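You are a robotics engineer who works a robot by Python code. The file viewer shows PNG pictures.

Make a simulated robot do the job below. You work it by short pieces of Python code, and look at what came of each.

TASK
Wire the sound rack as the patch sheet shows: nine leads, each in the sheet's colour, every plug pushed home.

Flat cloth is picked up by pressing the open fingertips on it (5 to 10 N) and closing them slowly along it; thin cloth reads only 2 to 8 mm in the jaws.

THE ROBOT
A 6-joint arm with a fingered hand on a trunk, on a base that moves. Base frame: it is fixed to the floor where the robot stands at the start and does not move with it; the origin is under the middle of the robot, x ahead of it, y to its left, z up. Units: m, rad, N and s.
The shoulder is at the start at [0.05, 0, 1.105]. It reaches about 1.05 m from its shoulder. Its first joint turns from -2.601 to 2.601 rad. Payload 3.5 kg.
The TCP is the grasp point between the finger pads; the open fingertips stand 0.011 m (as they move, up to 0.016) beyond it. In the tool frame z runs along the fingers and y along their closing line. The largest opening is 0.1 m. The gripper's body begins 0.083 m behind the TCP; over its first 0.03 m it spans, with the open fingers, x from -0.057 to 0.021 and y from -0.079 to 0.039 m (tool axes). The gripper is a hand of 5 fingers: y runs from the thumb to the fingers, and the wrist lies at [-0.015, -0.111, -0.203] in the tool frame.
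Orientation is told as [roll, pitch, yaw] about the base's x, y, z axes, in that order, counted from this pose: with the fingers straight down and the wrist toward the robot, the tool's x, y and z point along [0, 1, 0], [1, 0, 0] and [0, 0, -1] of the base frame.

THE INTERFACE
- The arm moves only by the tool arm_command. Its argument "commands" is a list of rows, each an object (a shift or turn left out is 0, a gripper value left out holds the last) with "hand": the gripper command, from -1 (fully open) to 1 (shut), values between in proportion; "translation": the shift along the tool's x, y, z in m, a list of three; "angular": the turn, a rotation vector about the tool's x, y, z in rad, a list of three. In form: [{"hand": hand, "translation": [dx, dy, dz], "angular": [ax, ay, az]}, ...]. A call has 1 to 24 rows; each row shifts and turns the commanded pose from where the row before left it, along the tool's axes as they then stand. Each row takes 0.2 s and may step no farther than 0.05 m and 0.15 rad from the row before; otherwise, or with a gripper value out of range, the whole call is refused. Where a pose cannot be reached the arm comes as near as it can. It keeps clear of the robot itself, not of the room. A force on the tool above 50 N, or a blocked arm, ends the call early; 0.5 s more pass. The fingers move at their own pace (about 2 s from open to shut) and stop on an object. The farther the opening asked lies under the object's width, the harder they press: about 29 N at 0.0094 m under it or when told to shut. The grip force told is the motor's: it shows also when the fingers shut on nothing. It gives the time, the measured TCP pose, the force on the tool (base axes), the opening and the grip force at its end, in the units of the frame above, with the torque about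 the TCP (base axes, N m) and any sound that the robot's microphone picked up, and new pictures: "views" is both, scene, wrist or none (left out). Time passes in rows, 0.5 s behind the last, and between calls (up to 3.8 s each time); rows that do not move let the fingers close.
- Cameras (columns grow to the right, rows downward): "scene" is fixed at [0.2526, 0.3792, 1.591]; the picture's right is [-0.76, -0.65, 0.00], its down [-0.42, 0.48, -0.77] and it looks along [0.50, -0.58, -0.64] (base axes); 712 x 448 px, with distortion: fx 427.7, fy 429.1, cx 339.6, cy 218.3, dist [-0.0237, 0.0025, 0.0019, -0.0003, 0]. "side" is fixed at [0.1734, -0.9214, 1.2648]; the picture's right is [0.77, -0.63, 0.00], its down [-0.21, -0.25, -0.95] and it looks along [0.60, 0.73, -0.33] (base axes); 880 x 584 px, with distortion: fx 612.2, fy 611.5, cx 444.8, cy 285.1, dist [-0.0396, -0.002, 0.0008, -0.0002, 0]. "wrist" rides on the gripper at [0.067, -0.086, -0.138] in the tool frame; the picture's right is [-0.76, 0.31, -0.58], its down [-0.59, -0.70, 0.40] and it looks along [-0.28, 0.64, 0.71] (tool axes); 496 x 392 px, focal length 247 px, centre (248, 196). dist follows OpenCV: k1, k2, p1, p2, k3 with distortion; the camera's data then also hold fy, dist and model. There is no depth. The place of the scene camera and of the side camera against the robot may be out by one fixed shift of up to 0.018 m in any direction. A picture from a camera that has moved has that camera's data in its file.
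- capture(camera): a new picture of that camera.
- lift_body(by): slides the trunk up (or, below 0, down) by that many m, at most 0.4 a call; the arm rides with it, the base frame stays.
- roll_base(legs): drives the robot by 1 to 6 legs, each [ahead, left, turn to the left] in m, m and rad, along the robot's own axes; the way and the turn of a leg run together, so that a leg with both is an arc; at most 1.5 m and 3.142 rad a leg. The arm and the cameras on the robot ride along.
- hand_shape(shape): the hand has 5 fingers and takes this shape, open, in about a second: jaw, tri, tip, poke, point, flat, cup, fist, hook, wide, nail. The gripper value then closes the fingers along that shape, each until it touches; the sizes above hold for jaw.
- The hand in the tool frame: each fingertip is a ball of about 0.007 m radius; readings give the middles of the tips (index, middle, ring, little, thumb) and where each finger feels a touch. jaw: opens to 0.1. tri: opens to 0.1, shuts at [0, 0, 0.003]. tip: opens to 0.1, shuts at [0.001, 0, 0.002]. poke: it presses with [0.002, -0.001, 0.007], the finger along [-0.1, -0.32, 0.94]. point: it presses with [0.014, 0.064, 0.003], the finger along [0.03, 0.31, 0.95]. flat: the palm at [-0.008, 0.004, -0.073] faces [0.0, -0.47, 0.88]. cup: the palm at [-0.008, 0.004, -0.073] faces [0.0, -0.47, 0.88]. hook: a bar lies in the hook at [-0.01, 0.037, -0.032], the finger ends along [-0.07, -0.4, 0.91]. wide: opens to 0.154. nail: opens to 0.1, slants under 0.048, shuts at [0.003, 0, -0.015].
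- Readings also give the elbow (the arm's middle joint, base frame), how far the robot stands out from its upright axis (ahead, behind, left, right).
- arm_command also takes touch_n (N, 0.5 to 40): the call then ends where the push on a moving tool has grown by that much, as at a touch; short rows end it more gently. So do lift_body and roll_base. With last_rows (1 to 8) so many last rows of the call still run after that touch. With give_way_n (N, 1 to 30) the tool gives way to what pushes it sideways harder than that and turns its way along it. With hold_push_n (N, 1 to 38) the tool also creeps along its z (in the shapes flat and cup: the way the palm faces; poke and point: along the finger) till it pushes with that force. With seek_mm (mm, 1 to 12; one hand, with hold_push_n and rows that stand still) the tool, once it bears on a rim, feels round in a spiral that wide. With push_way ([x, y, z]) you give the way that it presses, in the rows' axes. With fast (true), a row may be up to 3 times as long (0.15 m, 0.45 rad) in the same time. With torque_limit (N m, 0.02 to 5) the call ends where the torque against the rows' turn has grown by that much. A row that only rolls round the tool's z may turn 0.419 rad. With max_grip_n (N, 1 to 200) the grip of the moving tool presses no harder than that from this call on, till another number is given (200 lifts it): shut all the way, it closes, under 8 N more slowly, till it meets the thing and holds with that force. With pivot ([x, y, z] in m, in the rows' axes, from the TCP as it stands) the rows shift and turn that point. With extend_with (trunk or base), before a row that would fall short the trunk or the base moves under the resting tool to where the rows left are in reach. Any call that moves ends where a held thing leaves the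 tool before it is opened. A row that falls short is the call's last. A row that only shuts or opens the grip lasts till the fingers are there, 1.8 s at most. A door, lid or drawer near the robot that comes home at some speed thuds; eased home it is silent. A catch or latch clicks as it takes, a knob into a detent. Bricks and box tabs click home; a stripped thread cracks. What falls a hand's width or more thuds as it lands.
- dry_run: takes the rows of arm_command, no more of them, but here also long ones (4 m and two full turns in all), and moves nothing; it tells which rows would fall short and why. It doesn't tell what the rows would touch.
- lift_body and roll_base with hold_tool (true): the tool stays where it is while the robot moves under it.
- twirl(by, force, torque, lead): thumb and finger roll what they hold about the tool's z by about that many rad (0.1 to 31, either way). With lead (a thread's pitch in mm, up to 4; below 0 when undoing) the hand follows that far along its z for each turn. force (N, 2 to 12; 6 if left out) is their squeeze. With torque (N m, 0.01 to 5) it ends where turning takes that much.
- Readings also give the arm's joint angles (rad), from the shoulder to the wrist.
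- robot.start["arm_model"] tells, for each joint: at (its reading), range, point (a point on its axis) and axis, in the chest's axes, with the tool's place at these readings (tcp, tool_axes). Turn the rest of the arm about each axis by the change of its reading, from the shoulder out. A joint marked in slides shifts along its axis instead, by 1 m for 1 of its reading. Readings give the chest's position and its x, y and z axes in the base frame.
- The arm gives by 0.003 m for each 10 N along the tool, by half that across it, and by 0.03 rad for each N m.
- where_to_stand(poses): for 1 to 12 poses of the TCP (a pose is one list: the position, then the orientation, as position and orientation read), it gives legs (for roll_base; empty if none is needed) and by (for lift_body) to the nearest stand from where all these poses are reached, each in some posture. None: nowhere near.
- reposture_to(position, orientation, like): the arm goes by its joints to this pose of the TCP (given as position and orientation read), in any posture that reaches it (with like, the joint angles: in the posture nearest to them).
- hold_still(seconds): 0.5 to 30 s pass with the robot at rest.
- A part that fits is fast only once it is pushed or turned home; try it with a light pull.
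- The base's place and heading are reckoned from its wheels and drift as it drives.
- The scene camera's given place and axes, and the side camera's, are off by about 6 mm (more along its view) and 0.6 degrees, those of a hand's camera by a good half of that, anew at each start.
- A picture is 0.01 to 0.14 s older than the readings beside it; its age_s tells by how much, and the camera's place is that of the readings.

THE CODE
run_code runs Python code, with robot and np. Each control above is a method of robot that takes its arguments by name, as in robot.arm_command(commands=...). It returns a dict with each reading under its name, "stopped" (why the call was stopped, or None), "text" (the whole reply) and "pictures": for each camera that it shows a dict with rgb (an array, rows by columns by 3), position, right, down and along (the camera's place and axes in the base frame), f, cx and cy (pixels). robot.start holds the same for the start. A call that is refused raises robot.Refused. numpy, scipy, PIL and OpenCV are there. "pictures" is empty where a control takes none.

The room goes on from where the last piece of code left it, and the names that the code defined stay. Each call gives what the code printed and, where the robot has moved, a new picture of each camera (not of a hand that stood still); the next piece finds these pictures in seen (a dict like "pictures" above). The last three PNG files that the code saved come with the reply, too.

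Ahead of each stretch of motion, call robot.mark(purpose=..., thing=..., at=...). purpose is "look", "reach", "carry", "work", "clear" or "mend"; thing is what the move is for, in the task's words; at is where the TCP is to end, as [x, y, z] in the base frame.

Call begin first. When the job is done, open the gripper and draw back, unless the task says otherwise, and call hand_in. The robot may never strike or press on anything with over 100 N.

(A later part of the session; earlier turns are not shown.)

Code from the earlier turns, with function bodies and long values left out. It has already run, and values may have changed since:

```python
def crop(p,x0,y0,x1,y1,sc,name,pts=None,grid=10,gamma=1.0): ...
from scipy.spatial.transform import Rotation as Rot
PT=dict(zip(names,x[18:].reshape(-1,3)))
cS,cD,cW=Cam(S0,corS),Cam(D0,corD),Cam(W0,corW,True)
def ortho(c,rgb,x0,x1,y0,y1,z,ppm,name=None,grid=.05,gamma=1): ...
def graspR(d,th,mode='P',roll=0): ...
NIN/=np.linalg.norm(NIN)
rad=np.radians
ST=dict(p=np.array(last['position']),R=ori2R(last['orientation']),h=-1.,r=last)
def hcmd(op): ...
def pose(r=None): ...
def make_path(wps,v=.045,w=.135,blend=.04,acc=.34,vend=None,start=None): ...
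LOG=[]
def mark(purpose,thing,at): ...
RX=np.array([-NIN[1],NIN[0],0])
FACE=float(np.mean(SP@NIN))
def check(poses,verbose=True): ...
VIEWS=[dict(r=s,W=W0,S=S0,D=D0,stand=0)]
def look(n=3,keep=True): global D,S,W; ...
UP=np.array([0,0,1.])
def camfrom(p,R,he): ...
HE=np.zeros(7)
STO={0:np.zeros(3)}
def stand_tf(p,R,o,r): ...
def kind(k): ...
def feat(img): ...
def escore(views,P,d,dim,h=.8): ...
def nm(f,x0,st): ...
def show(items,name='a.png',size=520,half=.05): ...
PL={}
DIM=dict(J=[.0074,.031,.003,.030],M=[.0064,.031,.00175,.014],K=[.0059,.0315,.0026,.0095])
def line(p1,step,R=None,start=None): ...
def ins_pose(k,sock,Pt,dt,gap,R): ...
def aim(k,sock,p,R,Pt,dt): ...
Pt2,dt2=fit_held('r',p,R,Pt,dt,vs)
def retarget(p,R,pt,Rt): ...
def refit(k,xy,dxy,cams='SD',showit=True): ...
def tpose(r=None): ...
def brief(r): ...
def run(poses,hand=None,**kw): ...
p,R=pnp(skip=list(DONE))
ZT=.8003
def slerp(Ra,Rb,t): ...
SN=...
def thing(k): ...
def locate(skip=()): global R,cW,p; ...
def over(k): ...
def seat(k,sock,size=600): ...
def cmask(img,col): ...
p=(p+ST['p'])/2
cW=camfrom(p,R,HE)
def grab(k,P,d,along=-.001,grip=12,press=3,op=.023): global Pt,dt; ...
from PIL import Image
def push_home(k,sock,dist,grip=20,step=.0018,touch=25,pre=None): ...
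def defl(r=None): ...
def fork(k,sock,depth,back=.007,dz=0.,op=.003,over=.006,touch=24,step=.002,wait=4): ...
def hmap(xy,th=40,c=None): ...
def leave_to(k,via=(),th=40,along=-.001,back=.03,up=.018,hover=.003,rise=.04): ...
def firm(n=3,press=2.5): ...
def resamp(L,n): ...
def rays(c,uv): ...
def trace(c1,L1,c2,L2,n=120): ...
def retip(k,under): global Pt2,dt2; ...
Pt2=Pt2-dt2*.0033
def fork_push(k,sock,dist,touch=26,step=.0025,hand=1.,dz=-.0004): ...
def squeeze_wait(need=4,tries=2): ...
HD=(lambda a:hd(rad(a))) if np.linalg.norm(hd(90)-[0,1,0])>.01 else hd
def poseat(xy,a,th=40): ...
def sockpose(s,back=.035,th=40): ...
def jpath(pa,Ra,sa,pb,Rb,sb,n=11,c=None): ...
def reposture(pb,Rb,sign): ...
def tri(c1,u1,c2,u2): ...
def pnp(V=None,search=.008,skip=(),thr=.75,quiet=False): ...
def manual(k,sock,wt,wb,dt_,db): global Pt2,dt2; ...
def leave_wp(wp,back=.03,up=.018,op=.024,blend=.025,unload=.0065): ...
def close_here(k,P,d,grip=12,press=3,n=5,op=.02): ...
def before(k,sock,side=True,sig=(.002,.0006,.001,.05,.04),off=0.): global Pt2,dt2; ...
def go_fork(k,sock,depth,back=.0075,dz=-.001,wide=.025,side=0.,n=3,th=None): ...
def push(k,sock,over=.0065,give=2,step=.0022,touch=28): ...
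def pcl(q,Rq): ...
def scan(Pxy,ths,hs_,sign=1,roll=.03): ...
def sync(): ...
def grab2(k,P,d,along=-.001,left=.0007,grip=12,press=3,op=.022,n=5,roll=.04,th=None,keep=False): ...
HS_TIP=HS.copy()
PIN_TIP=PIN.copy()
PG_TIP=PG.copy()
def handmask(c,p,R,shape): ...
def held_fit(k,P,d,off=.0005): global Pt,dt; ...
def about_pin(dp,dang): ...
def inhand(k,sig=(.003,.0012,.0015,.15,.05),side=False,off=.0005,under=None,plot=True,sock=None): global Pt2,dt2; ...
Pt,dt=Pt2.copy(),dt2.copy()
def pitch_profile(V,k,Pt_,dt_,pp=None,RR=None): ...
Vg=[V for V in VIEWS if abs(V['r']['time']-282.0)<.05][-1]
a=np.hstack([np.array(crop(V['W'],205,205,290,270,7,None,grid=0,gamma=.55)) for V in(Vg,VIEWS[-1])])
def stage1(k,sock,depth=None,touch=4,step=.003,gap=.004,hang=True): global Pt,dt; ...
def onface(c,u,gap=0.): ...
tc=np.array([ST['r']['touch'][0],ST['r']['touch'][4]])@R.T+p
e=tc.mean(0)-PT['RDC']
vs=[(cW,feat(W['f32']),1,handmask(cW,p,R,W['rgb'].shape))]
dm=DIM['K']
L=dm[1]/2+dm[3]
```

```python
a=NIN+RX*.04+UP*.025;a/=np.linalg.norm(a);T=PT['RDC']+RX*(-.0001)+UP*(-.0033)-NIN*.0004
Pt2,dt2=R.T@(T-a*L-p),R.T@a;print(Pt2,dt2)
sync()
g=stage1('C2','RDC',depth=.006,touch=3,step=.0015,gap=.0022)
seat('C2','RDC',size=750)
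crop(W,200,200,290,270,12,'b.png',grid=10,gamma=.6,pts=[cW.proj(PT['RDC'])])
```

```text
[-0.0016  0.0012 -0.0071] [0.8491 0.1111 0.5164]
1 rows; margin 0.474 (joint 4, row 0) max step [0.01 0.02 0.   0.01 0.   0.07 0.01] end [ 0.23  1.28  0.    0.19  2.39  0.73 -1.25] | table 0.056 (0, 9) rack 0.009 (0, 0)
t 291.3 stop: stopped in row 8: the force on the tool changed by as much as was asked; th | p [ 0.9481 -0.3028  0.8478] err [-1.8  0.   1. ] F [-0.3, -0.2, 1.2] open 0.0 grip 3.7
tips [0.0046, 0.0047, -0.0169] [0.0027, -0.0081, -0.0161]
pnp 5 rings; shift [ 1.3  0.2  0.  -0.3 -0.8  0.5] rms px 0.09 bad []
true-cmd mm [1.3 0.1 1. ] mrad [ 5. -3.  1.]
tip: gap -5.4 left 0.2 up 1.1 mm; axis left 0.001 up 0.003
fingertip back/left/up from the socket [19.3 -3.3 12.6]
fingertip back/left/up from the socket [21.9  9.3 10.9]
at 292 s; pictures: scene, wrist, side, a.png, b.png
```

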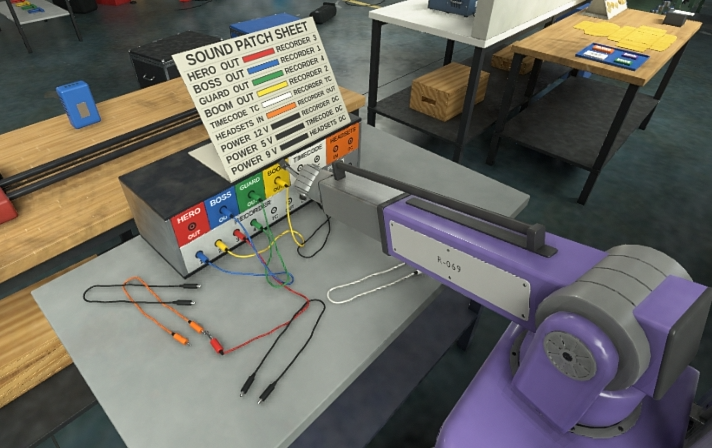

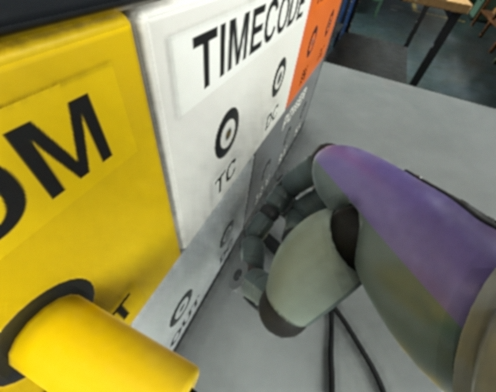

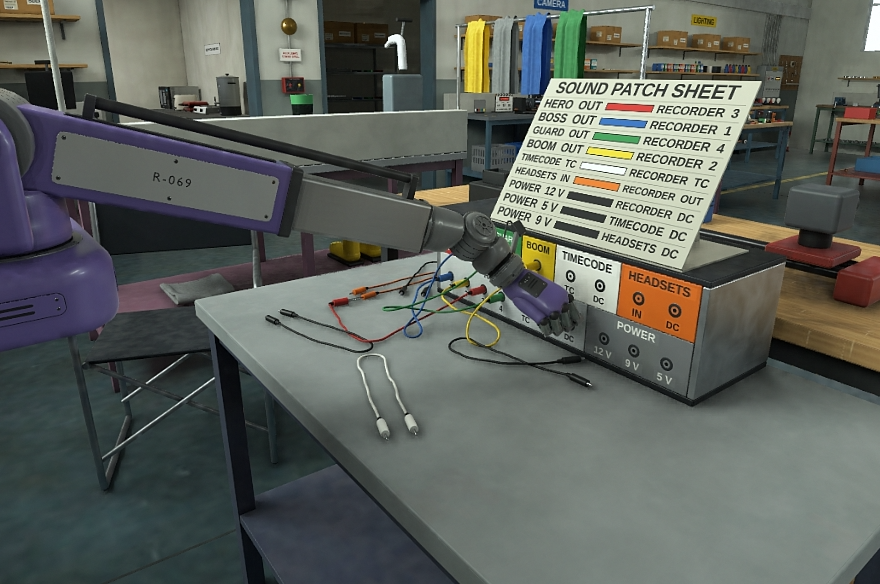

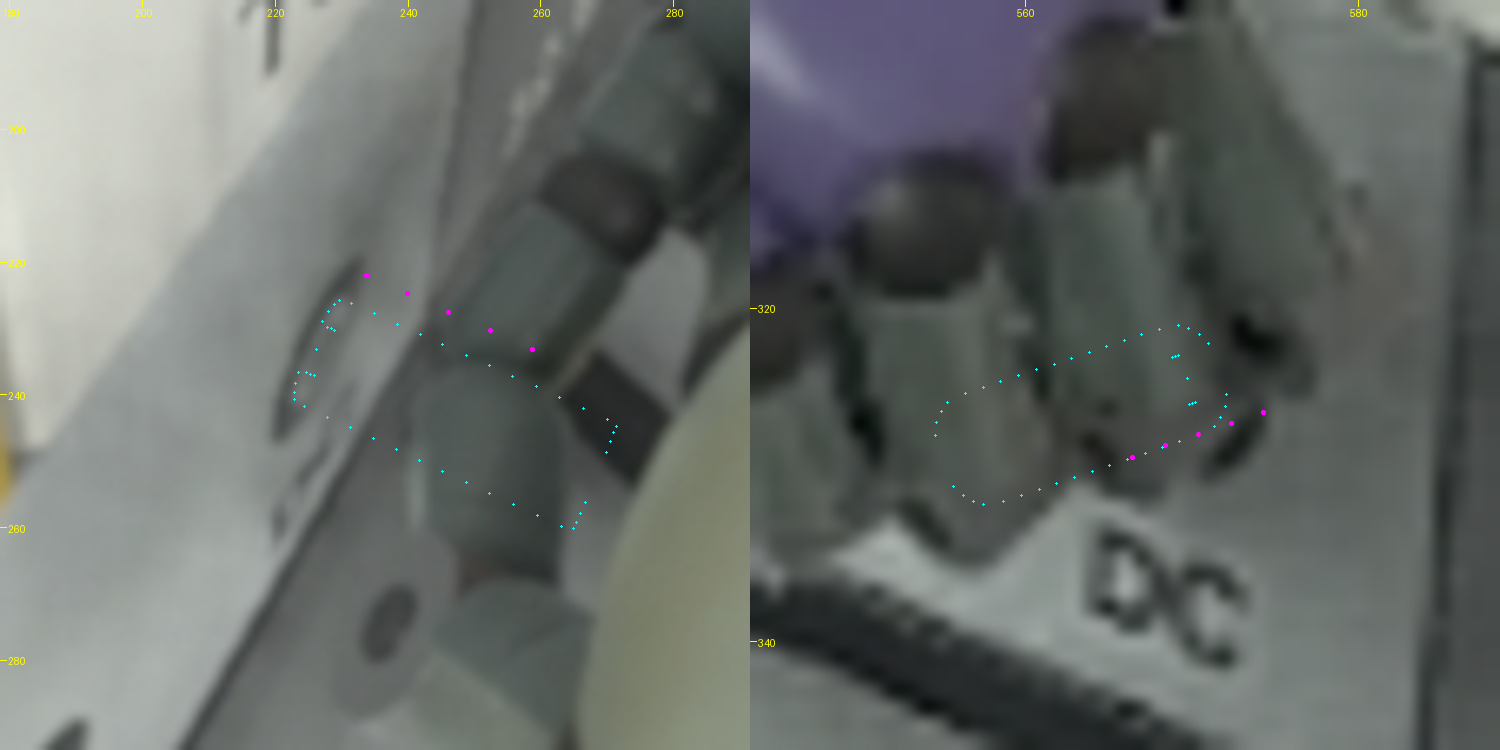

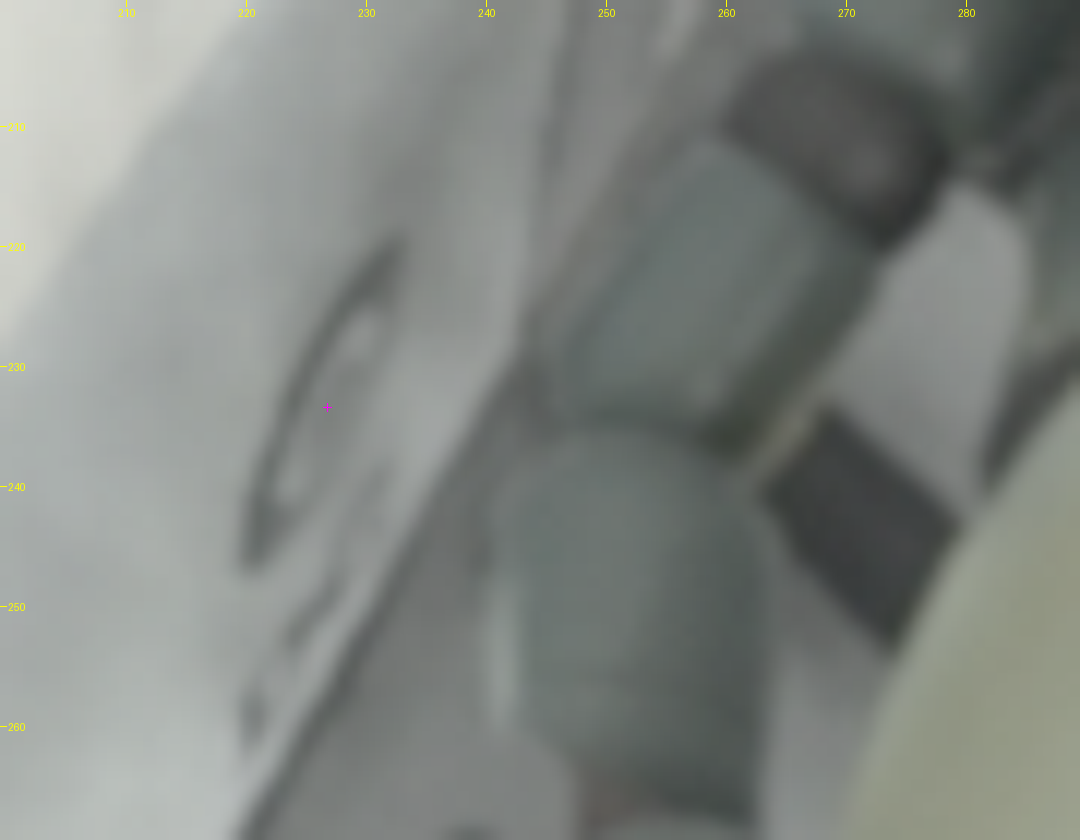

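```python
z=ZT+.006;A_=cD.onz((569,360),z)
show(refit('C2',A_[:2],(cD.onz((583,358),z)-A_)[:2],'D')+refit('C1',PL['C1'][0][:2],PL['C1'][1][:2],'D'),size=500)
print('gap pin-rack',FACE-(PL['C2'][0]+PL['C2'][1]*.0253)@NIN)
HS=HS_TIP.copy();HS[16,3]=.022;PIN=PIN_TIP.copy();PG=PG_TIP.copy()
for xy in((.80,-.36),(.84,-.36)): scan(np.array(xy),(0,10,20,30,43),(-50,-40,-30,-20,-10,0))
scan(PL['C2'][0],(35,40,45),(-40,-30,-20,-10,0))
ortho(cD,D['rgb'],.7,1.0,-.5,-.05,ZT+.004,2600,'c.png')
```

```text
C2 [ 0.9321 -0.3387  0.8062] [ 0.9133 -0.4074  0.    ]
C1 [ 0.8842 -0.3951  0.8062] [-0.0345 -0.9994  0.    ]
gap pin-rack 0.0070072487944461415
                   -50               -40               -30               -20               -10                 0
  0     0.24/4   28  64   0.29/4   31  66   0.32/4   37  74   0.35/4   47  66   0.36/4   59  58   0.36/4   74  56
 10     0.32/4   46  62   0.35/4   52  74   0.38/4   61  79   0.39/4   72  73   0.38/4   86  73   0.36/4  100  79
 20     0.41/4   65  66   0.44/4   75  84   0.46/4   86  83   0.46/4   99  86   0.44/4  113  93   0.38/4  129 104
 30     0.53/4   85  76   0.56/4   98  85   0.55/1  112  92   0.54/1  127 102   0.49/3  142 115   0.44/3  153 129
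 43     0.52/1  109  82   0.50/1  126  95   0.48/1  144 110   0.46/1  148 127   0.39/3  151 144   0.35/3  154 161
                   -50               -40               -30               -20               -10                 0
  0     0.22/3  -12  50   0.28/4   -9  48   0.32/4   -3  50   0.35/4    7  57   0.36/4   19  46   0.36/4   34  35
 10     0.31/4    6  38   0.35/4   12  46   0.37/4   21  58   0.39/4   32  57   0.38/4   46  51   0.36/4   60  51
 20     0.41/4   25  34   0.44/4   35  52   0.45/4   46  62   0.45/4   59  61   0.43/4   74  64   0.38/4   89  72
 30     0.52/4   45  40   0.55/4   58  61   0.56/4   72  63   0.56/1   87  71   0.53/4  102  81   0.44/4  113  94
 43     0.54/1   69  51   0.52/1   86  61   0.50/1  104  74   0.49/1  108  90   0.48/1  111 107   0.47/1  114 124
                   -40               -30               -20               -10                 0
 35     0.33/3  -22  -5   0.45/3   -7  12   0.56/3    9  18   0.57/1   20  20   0.50/4   22  27
 40     0.36/3  -11   3   0.49/3    5  13   0.55/1   17  13   0.54/1   20  21   0.54/1   23  33
 45     0.39/3   -0   4   0.52/3   13   5   0.53/1   17  11   0.52/1   20  24   0.51/1   23  40
at 292 s; pictures: a.png, c.png
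```

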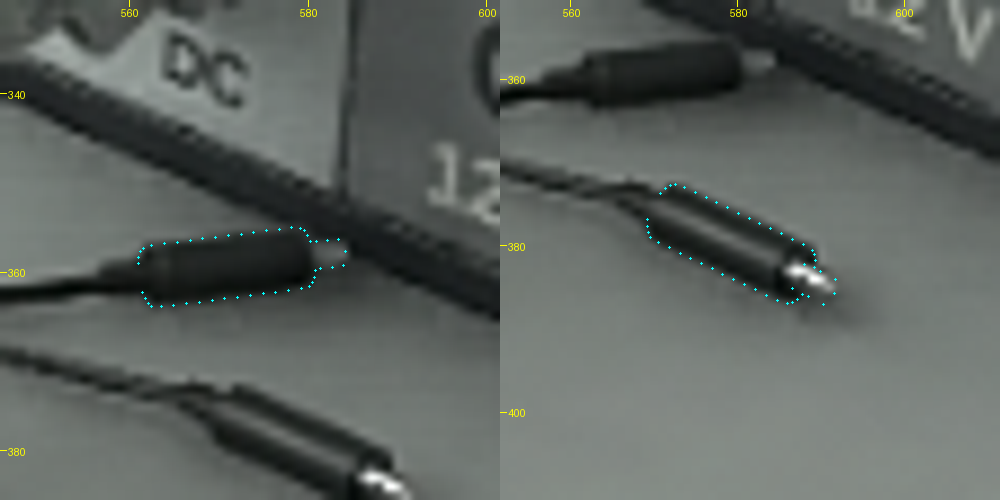

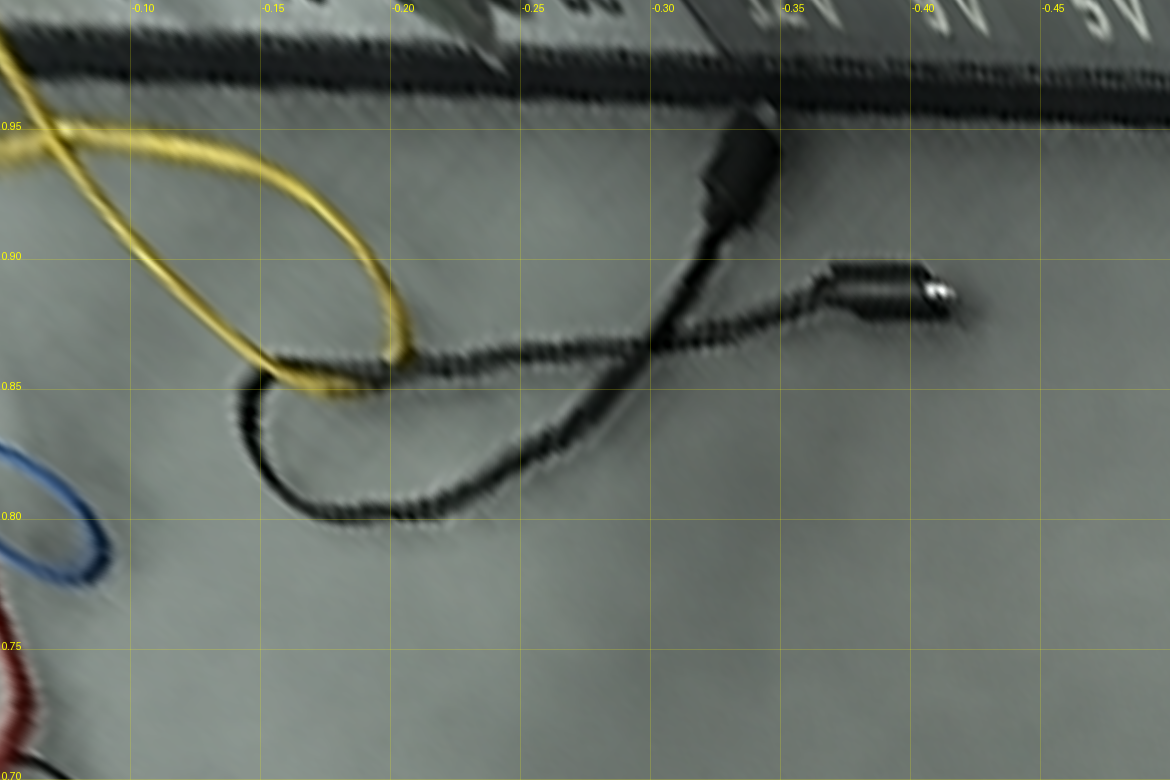

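```python
sync();P,d=PL['C2']
Rg=graspR(HD(-20),rad(39),roll=.03);pg=P-d*.001-Rg@PIN;pg[2]=ZT+.0095-(Rg@PIN)[2]
pa=np.array([.905,-.33,.845])
path=make_path([(pa,slerp(ST['R'],Rg,.7))],v=.03);mark('mend',thing('C2'),pg)
r=run(path,hcmd(.03))
r=robot.hand_shape(shape='tip');ST['r']=r;LOG.append(r);brief(r)
path=[(ST['p'],ST['R'])]+make_path([(pg+[-.004,0,.028],Rg)],v=.015,acc=.5);path+=[path[-1]]+make_path([(pg+[0,0,.005],Rg)],v=.012,acc=.5,start=path[-1]);check(path);print(min(pcl(*q) for q in path))
r=run(path,hcmd(.021));print(r['fingertips'][0],r['fingertips'][4])
robot.capture(camera='wrist');P,d=over('C2')
```

```text
t 293.3 stop: - | p [ 0.9041 -0.3295  0.8452] err [-0.9  0.5  0.2] F [-0.3, 0.1, 0.5] open 0.03 grip 0.0
t 294.2 stop: - | p [ 0.9042 -0.3294  0.8451] err [-0.8  0.6  0.1] F [0.2, 0.3, -0.7] open 0.0979 grip 0.1
8 rows; margin 0.565 (joint 1, row 7) max step [0.01 0.01 0.   0.02 0.02 0.04 0.07] end [ 0.22  1.23  0.    0.21  2.19  0.91 -0.7 ] | table 0.019 (7, 10) rack 0.017 (7, 1)
0.018066897036248655
t 298.1 stop: - | p [ 0.9269 -0.3359  0.8164] err [-2.2  1.7 -1.1] F [0.3, -0.3, -0.8] open 0.0248 grip 0.1
[0.0013, 0.0179, 0.0023] [-0.0003, -0.0188, 0.0035]
pnp 4 rings; shift [ 0.8 -0.2  0.4  0.  -0.2  1. ] rms px 0.05 bad []
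true-cmd mm [-1.4  1.5 -0.7] mrad [-0.  0. -1.]
planned plug from pinch along/left/up mm [ 2.9 -0.8 -7.9] turn -0.0
seen plug from pinch along/left/up mm [ 3.1 -1.7 -7.9] turn 0.066
at 298 s; pictures: scene, wrist, side, a.png
```

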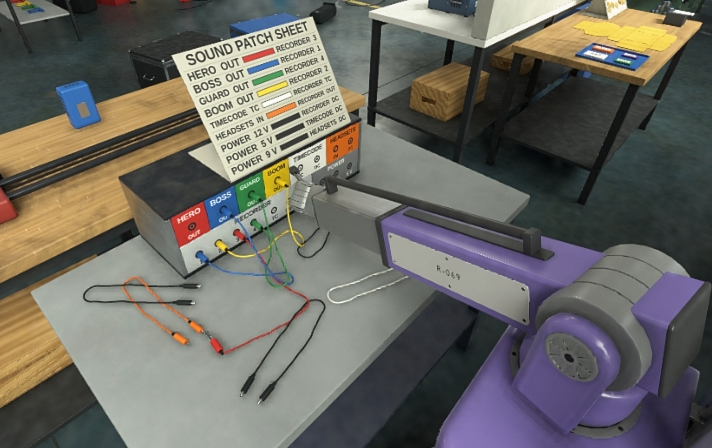

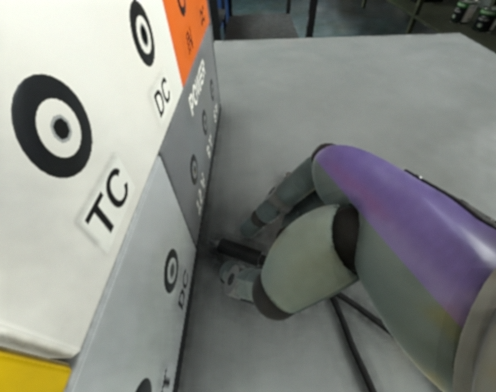

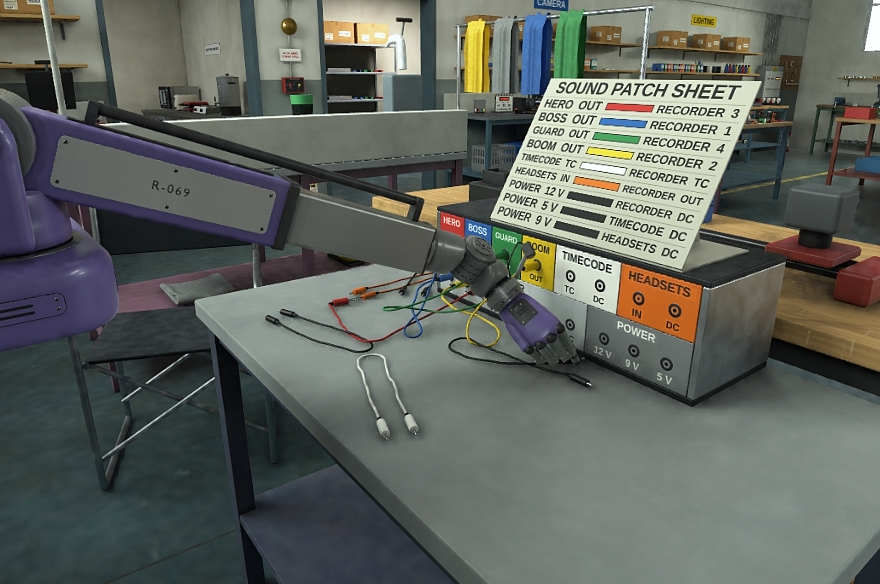

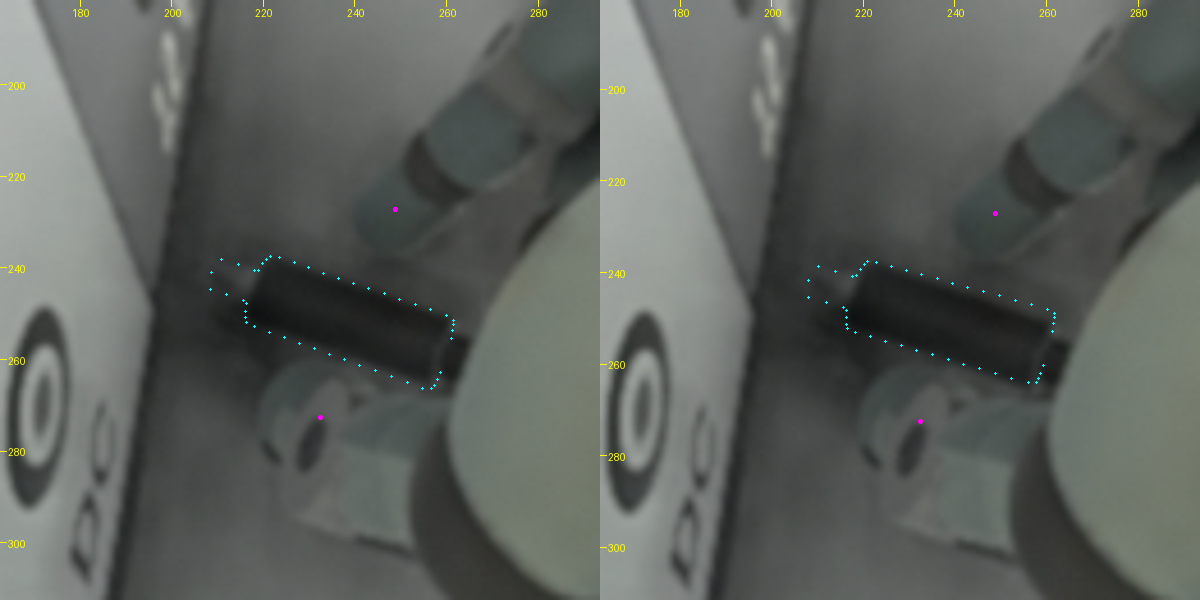

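```python
grab2('C2',P,d,along=-.002,left=0.,keep=True,op=.021,grip=8,n=4)
if ST['r']['finger_force']>2:
    Rq=graspR(NIN,rad(32),roll=.0);q=np.array([.825,-.33,ZT+.0105])-Rq@PIN
    path=make_path([(ST['p']+[-.012,.003,.008],ST['R']),(q+[.012,0,.007],Rq),(q,Rq)],v=.035,blend=.008,acc=.4);check(path)
    mark('mend',thing('C2')+': out from the rack',q)
    r=run(path);print(r['fingertips'][0],r['fingertips'][4])
    held_fit('C2',q+Rq@Pt,NIN)
```

```text
t 302.3 stop: - | p [ 0.9287 -0.3383  0.8119] err [ 0.8 -0.2 -4.1] F [0.5, -0.1, 3.2] open 0.0143 grip 7.8
    mean force: [0.06, -0.2, 1.35]
    touch: [[0.001, 0.0084, 0.004], -, -, -, [-0.0015, -0.0028, 0.0047]]
tips [0.001, 0.0134, 0.0029] [0.0014, -0.0076, 0.0026]
pnp 4 rings; shift [-1.  -0.4 -0.2  0.2 -0.2  1.5] rms px 0.08 bad []
true-cmd mm [-0.2 -0.5 -4.3] mrad [-1.  1. -0.]
in hand [-0.0021  0.003   0.0052] [0.7744 0.1095 0.6232] under the tips by 4.0 mm
tips along from centre [0.0021, -0.0001]
5 rows; margin 0.490 (joint 3, row 4) max step [0.03 0.02 0.   0.04 0.04 0.09 0.16] end [ 0.31  1.18  0.    0.1   2.28  0.67 -1.09] | table 0.019 (4, 4) rack 0.030 (0, 1)
t 304.6 stop: - | p [ 0.8234 -0.3298  0.8118] err [ 0.2  0.1 -2. ] F [0.3, 0.2, 2.1] open 0.0142 grip 3.5
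    touch: [[-0.0004, 0.0093, 0.0043], -, -, -, [0.0003, -0.0023, 0.0043]]
[0.0014, 0.0151, 0.0026] [0.0019, -0.0082, 0.0033]
pnp 3 rings; shift [-0.7 -0.2  0.5 -0.7  0.2 -0.2] rms px 0.03 bad []
true-cmd mm [-0.5 -0.1 -1.5] mrad [-1. -2. -3.]
in hand [-0.0002  0.0031  0.0071] [0.8453 0.065  0.5303] under the tips by 4.5 mm
at 305 s; pictures: scene, wrist, side, a.png
```

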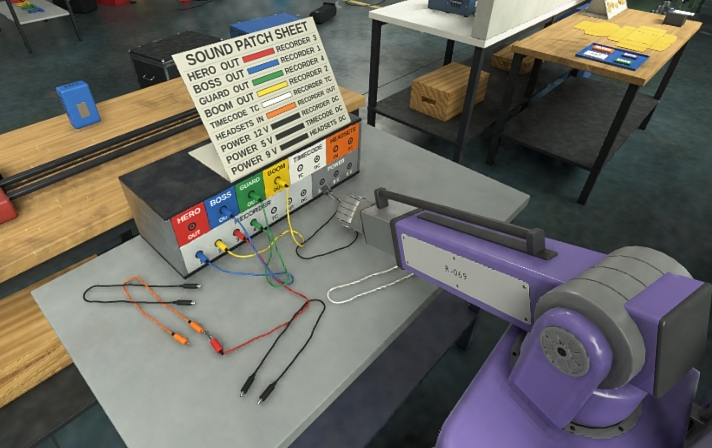

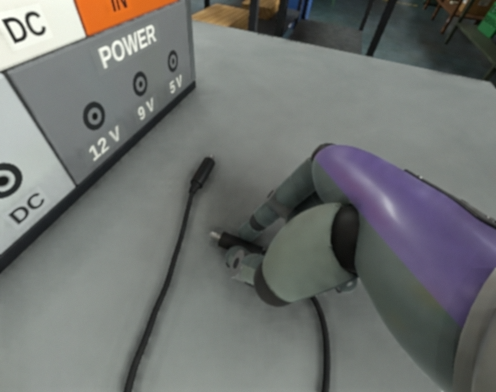

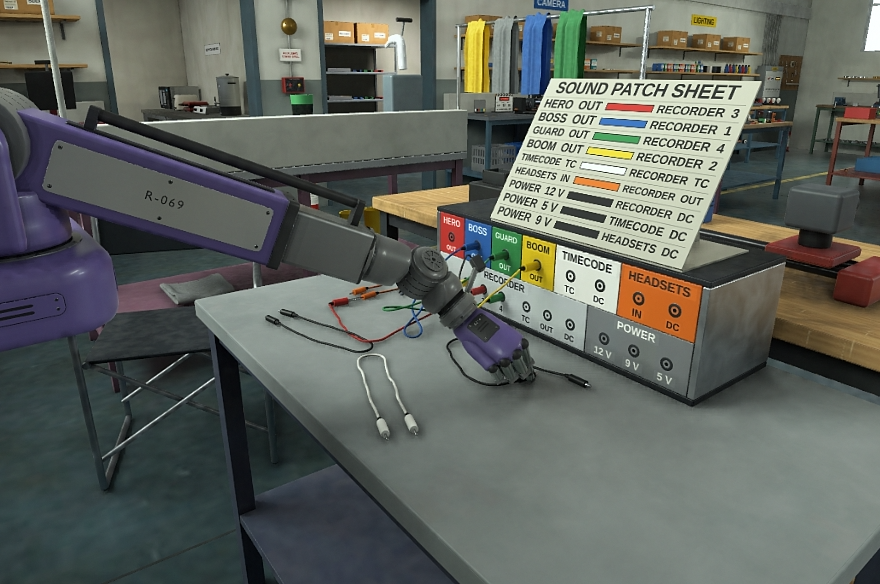

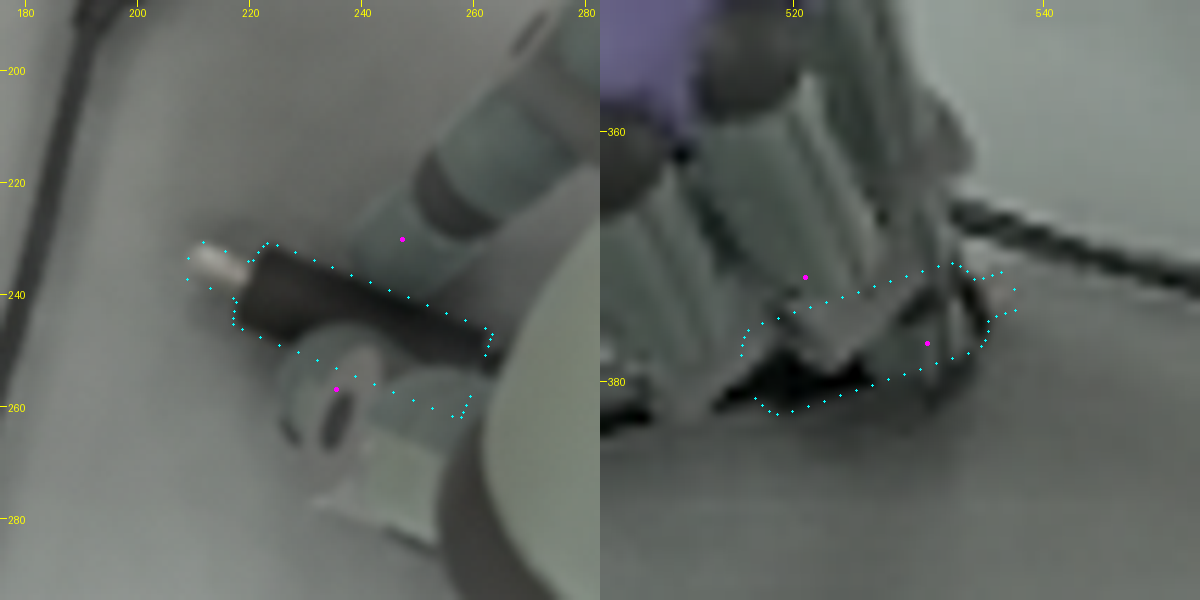

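```python
def ext(th): return ((.0057*np.sin(th)+.0079*np.cos(th))+max(.007,.006*np.sin(th)+.006*np.cos(th)))/2
def rock(th1,press,grip,still=1,roll=0.,step=rad(7.5),**kw):
    R0_=ST['R'];d=np.cross(R0_[:,1],UP);d*=np.sign(d@(R0_[:,0]+R0_[:,2]));d/=np.linalg.norm(d);th0=np.arctan2(R0_[:,2]@d,-R0_[2,2]);th1=rad(th1)
    t=np.array(ST['r']['fingertips']);pv=(t[0]+t[4])/2;c=ST['p']+R0_@pv;R1=graspR(d,th1,roll=roll);n=int(np.ceil(abs(th1-th0)/step));path=[]
    for i in range(n):
        f=(i+1)/n;Rn=slerp(R0_,R1,f);path.append((c+UP*(ext(th0+(th1-th0)*f)-ext(th0))-Rn@pv,Rn))
    path+=[path[-1]]*still;check(path)
    r=run(path,1.,hold_push_n=press,push_way=[float(v) for v in slerp(R0_,R1,.6).T@[0,0,-1.]],max_grip_n=grip,**kw);print('tips',r['fingertips'][0],r['fingertips'][4]);return r
Pw=p+R@Pt;mark('mend',thing('C2')+': tips down beside it',ST['p'])
r=rock(0,6,9,still=3,roll=-.02)
held_fit('C2',Pw,NIN)
```

```text
8 rows; margin 0.420 (joint 4, row 4) max step [0.01 0.03 0.   0.02 0.08 0.11 0.14] end [ 0.26  1.28  0.    0.18  2.44  1.21 -1.55] | table 0.018 (0, 4) rack 0.046 (4, 16)
t 306.4 stop: - | p [ 0.8252 -0.33    0.8127] err [ 0.8 -0.1  1.2] F [1.0, -0.8, 7.3] open 0.0072 grip 8.8
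    mean force: [0.5, 0.22, 8.37]
    touch: [[0.0012, 0.0088, 0.0041], -, -, -, [0.0015, -0.0025, 0.0036]]
tips [0.0009, 0.013, 0.0033] [0.0003, -0.0075, 0.0021]
no rings
true-cmd mm [ 0.8 -0.1  1.2] mrad [-4. -2.  4.]
in hand [0.0009 0.0032 0.0066] [0.9982 0.0597 0.0034] under the tips by 3.9 mm
at 306 s; pictures: scene, wrist, side, a.png
```

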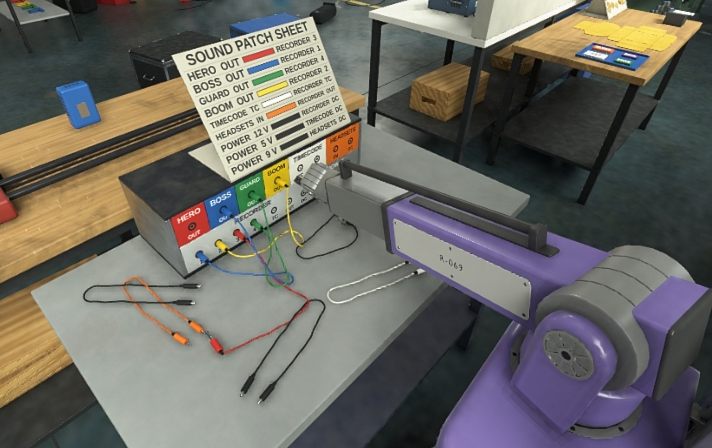

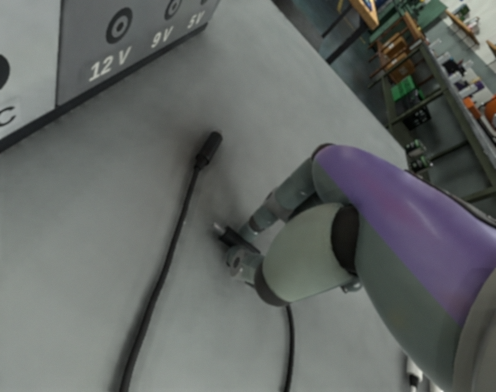

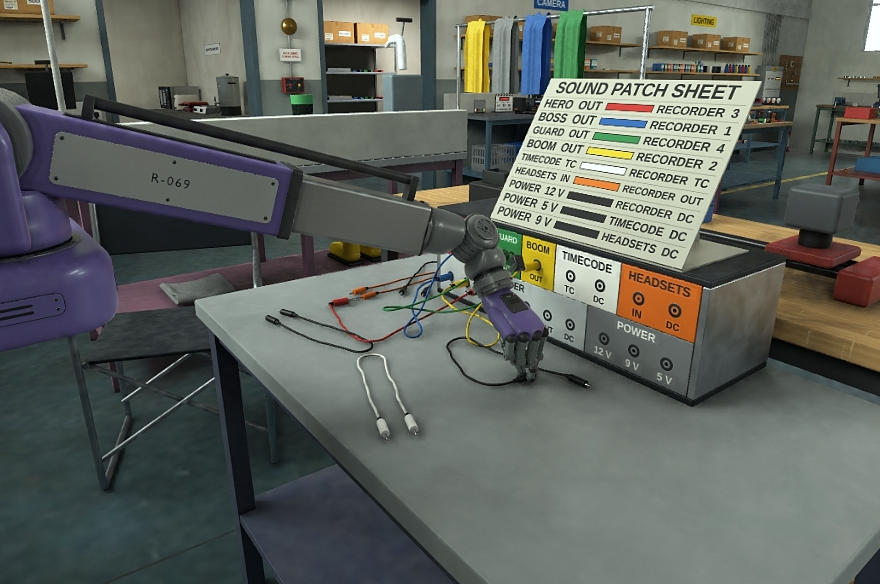

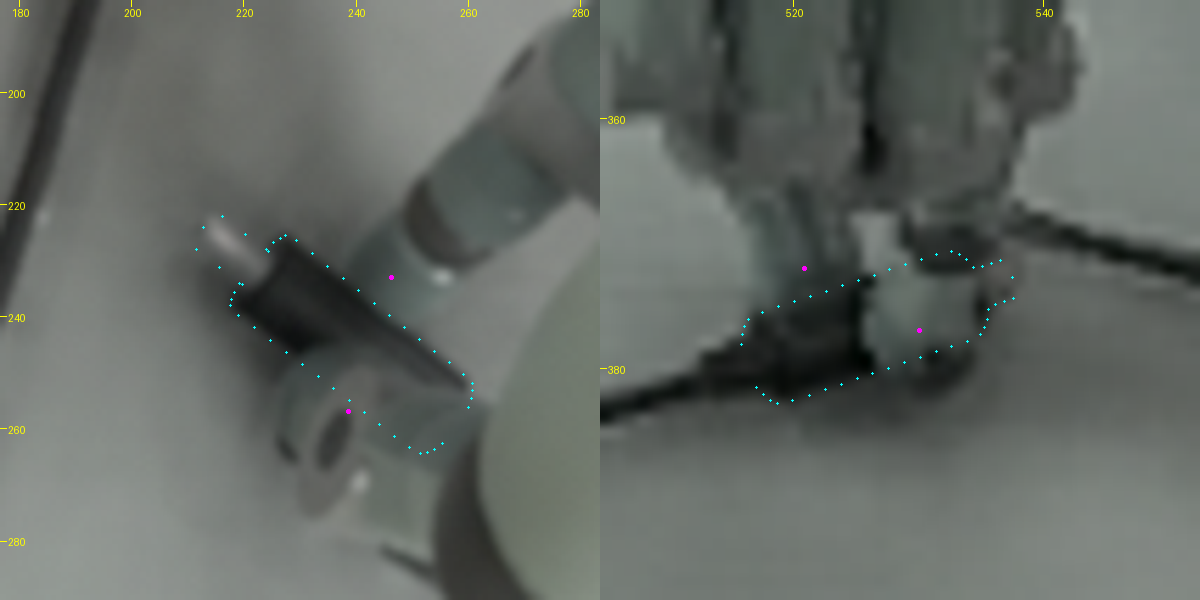

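```python
Pw=p+R@Pt
Rg=ST['R'];r=run([(ST['p'],Rg)]*5,hcmd(.019),hold_push_n=6,push_way=[0,0,1.]);print('tips',r['fingertips'][0],r['fingertips'][4])
pp,RR=tpose();print('tip heights',(np.array(r['fingertips'])[[0,4]]@RR.T+pp)[:,2]-ZT)
robot.capture(camera='wrist');look();crop(D,500,350,560,395,14,'b.png',grid=10,gamma=.7)
```

```text
t 308.6 stop: - | p [ 0.8255 -0.3304  0.8124] err [ 0.3 -0.4  0. ] F [0.1, -1.9, 5.0] open 0.0168 grip 0.1
    mean force: [-0.17, -1.49, 3.9]
    touch: [-, -, -, -, [0.0049, -0.0151, 0.0123]]
tips [0.0002, 0.0166, 0.0043] [0.0003, -0.0127, 0.0015]
tip heights [0.0082 0.0103]
at 309 s; pictures: scene, wrist, side, b.png
```

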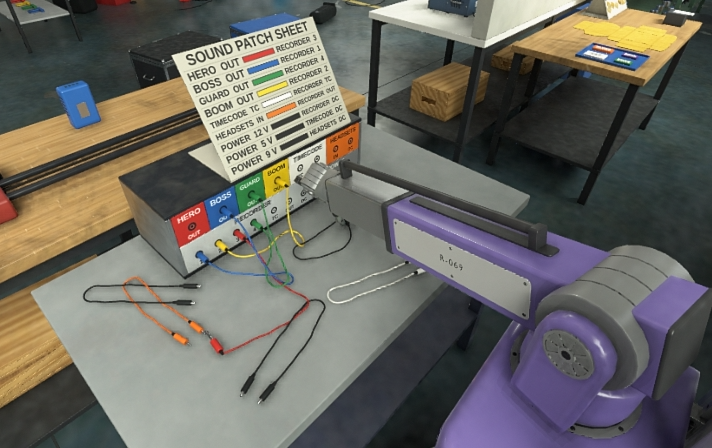

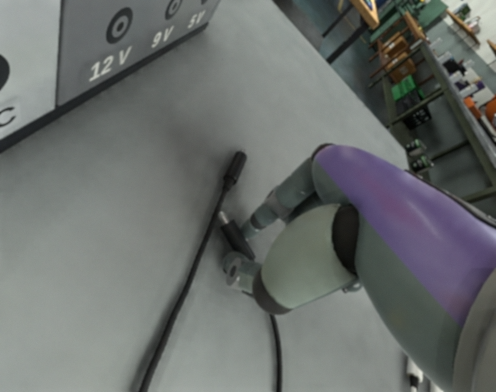

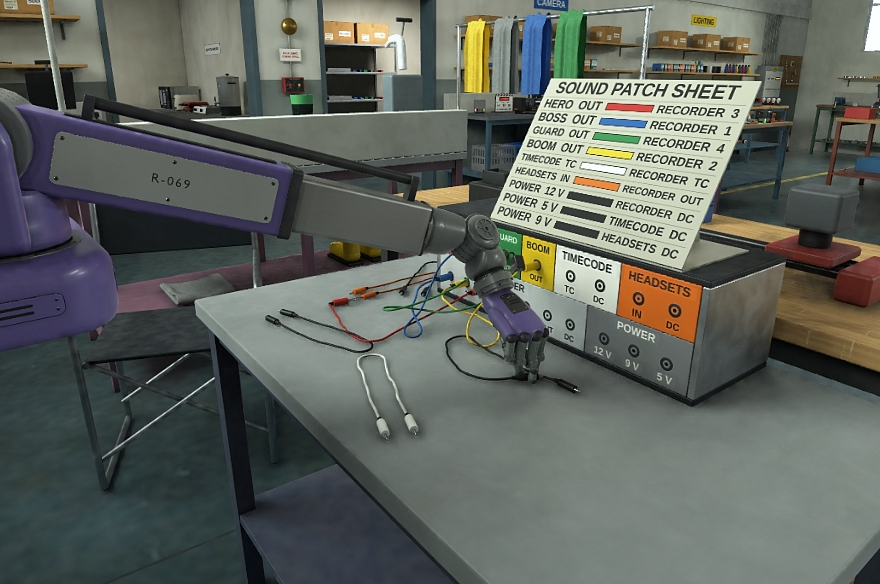

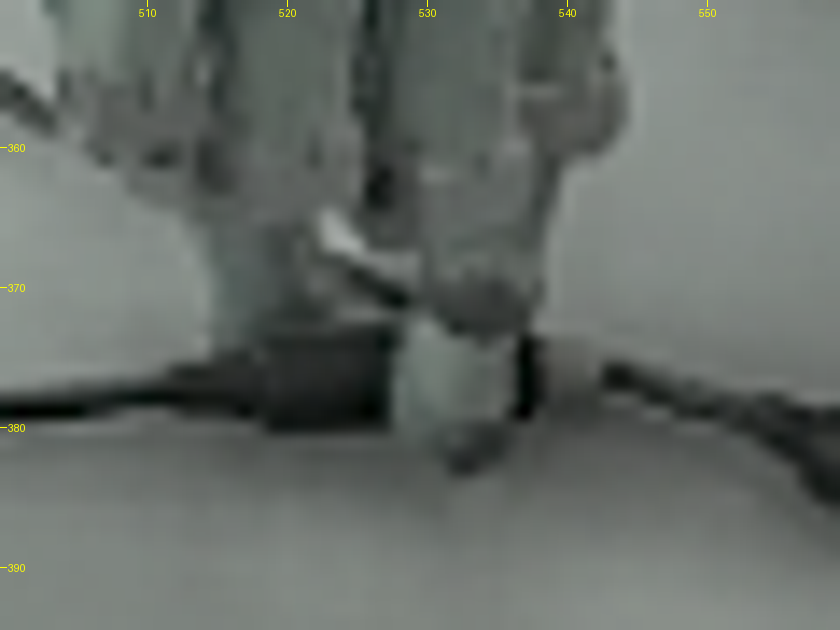

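```python
locate();sync()
it=refit('C2',(Pw+NIN*.004)[:2],HD(-22)[:2],'DW');P,d=PL['C2']
z=ZT+.006;A_=cD.onz((566,385),z)
it+=refit('C1',A_[:2],(cD.onz((579,391),z)-A_)[:2],'DW')
show(it,size=450)
t=np.array(ST['r']['fingertips'])@R.T+p
for q in t[[0,4]]: print([(q-P)@v for v in(d,np.cross(UP,d),UP)])
def ext(th): return (max(.0057*np.sin(th)+.0079*np.cos(th),-.0046*np.sin(th)+.0108*np.cos(th))+max(.007,.006*np.sin(th)+.006*np.cos(th)))/2
print([(a,round(ext(rad(a))*1e3,1)) for a in(0,10,15,20,25,30,40,50)])
```

```text
no rings
true-cmd mm [ 0.3 -0.4  0. ] mrad [ 2. -1.  2.]
C2 [ 0.831  -0.335   0.8062] [ 0.9288 -0.3706  0.    ]
C1 [ 0.8541 -0.3946  0.8062] [ 0.0051 -1.      0.    ]
[np.float64(-0.0011174269512752462), np.float64(-0.01349976260976744), np.float64(0.0022668302984850675)]
[np.float64(-0.0107836499300702), np.float64(0.014217738038044539), np.float64(0.004421892052301035)]
[(0, np.float64(8.9)), (10, np.float64(8.4)), (15, np.float64(8.3)), (20, np.float64(8.5)), (25, np.float64(8.8)), (30, np.float64(8.9)), (40, np.float64(9.1)), (50, np.float64(8.9))]
at 309 s; pictures: a.png
```

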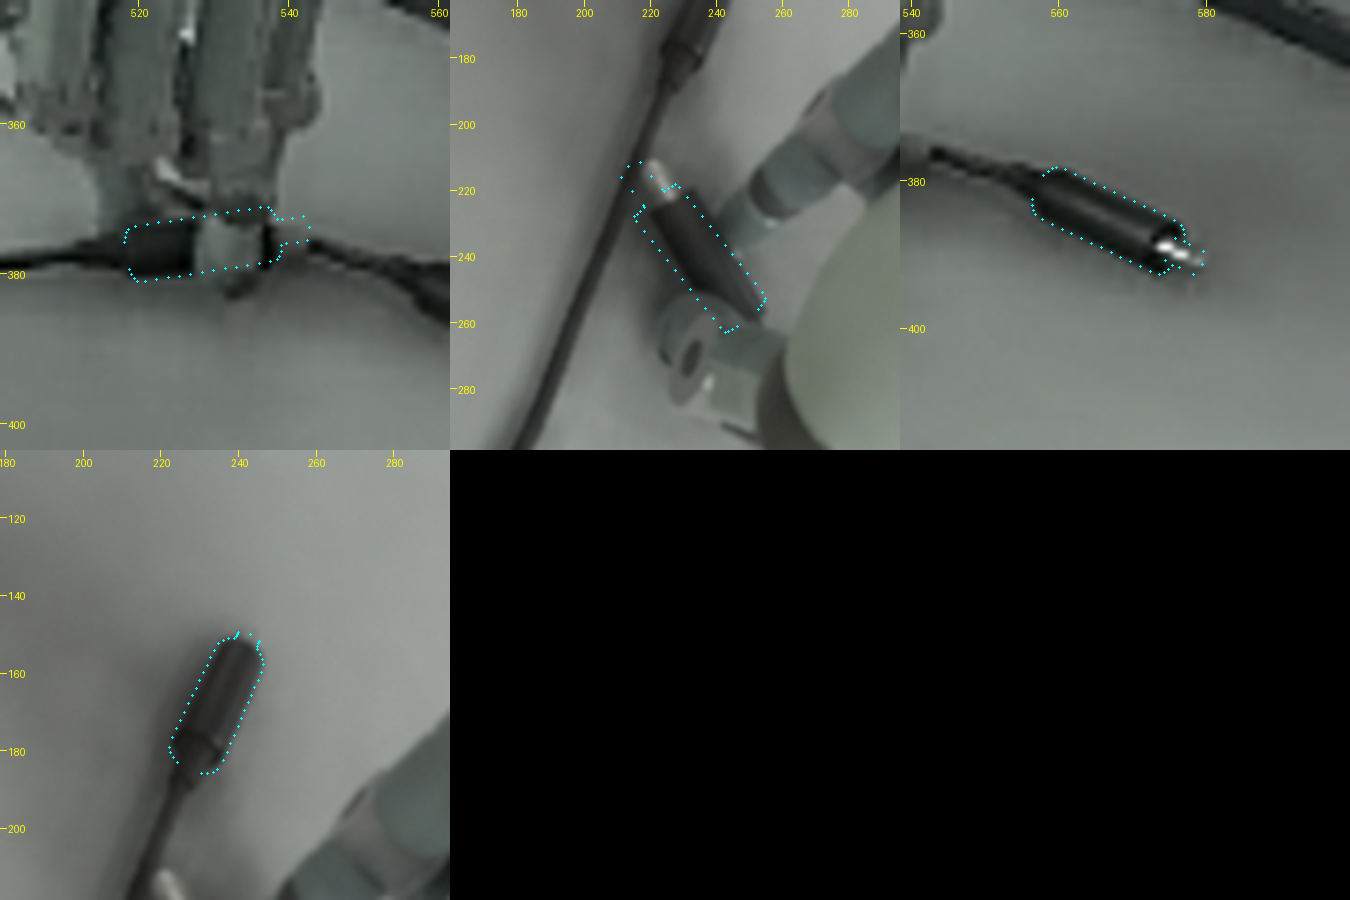

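```python
it=refit('C2',(P-np.cross(UP,d)*.002)[:2],HD(-29)[:2],'W');P,d=PL['C2']
def seat_close(k,P,d,th,along=-.002,left=0.,roll=.065,press=6,grip=8,op=.021,n=4,m=3,heading=None,lift=0.):
    sync();Rg=graspR(d if heading is None else HD(heading),rad(th),roll=roll);tgt=P+d*along+np.cross(UP,d)*left-Rg@PIN;tgt[2]=ZT+ext(rad(th))-.0008-(Rg@PIN)[2]
    p0=ST['p'].copy();nr=max(2,int(np.ceil(Rot.from_matrix(ST['R'].T@Rg).magnitude()/.13)));c0=p0+ST['R']@PIN;c1=tgt+Rg@PIN
    path=[]
    for i in range(nr):
        f=(i+1)/nr;Rn=slerp(ST['R'],Rg,f);path.append((c0+(c1-c0)*[f,f,f*f]+UP*lift*(f<1)-Rn@PIN,Rn))
    mark('reach',thing(k),tgt)
    if nr>2 or lift: run(path[:-1],hcmd(op));path=path[-1:]
    path+=[path[-1]]*(m+n)
    r=run(path,[hcmd(op)]*(len(path)-n)+[1]*n,hold_push_n=press,push_way=[float(v) for v in Rg.T@[0,0,-1.]],max_grip_n=grip);ST['h']=1.
    print('tips',r['fingertips'][0],r['fingertips'][4])
    held_fit(k,P,d);sync();t=np.array(r['fingertips']);print('tips along from centre',[round(float((t[i]-Pt)@dt),4) for i in(0,4)],'heights',((t[[0,4]]@R.T+p)[:,2]-ZT).round(4))
seat_close('C2',P,d,15,along=-.002,heading=-25,lift=.002)
```

```text
C2 [ 0.8292 -0.3352  0.8062] [ 0.8517 -0.524   0.    ]
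t 309.7 stop: - | p [ 0.8273 -0.3308  0.8129] err [1.  2.2 0.5] F [0.4, 0.7, -0.2] open 0.0225 grip 0.0
t 313.0 stop: - | p [ 0.8266 -0.3332  0.8126] err [-0.   0.8  1.4] F [1.8, 1.0, 4.1] open 0.0078 grip 8.3
    mean force: [0.89, 0.81, 5.94]
    touch: [[0.0013, 0.0094, 0.0047], -, -, -, [-0.001, -0.004, 0.0057]]
tips [0.001, 0.0137, 0.0029] [0.0005, -0.0082, 0.0033]
pnp 1 rings; shift [-1.2 -0.2 -0.3  0.  -0.   0.3] rms px 0.01 bad []
true-cmd mm [-1.2  0.5  1.2] mrad [ 3.  7. -5.]
in hand [0.0039 0.0041 0.0071] [0.9585 0.1563 0.2383] under the tips by 3.2 mm
tips along from centre [-0.0023, -0.0061] heights [0.0086 0.0095]
at 313 s; pictures: scene, wrist, side, a.png
```

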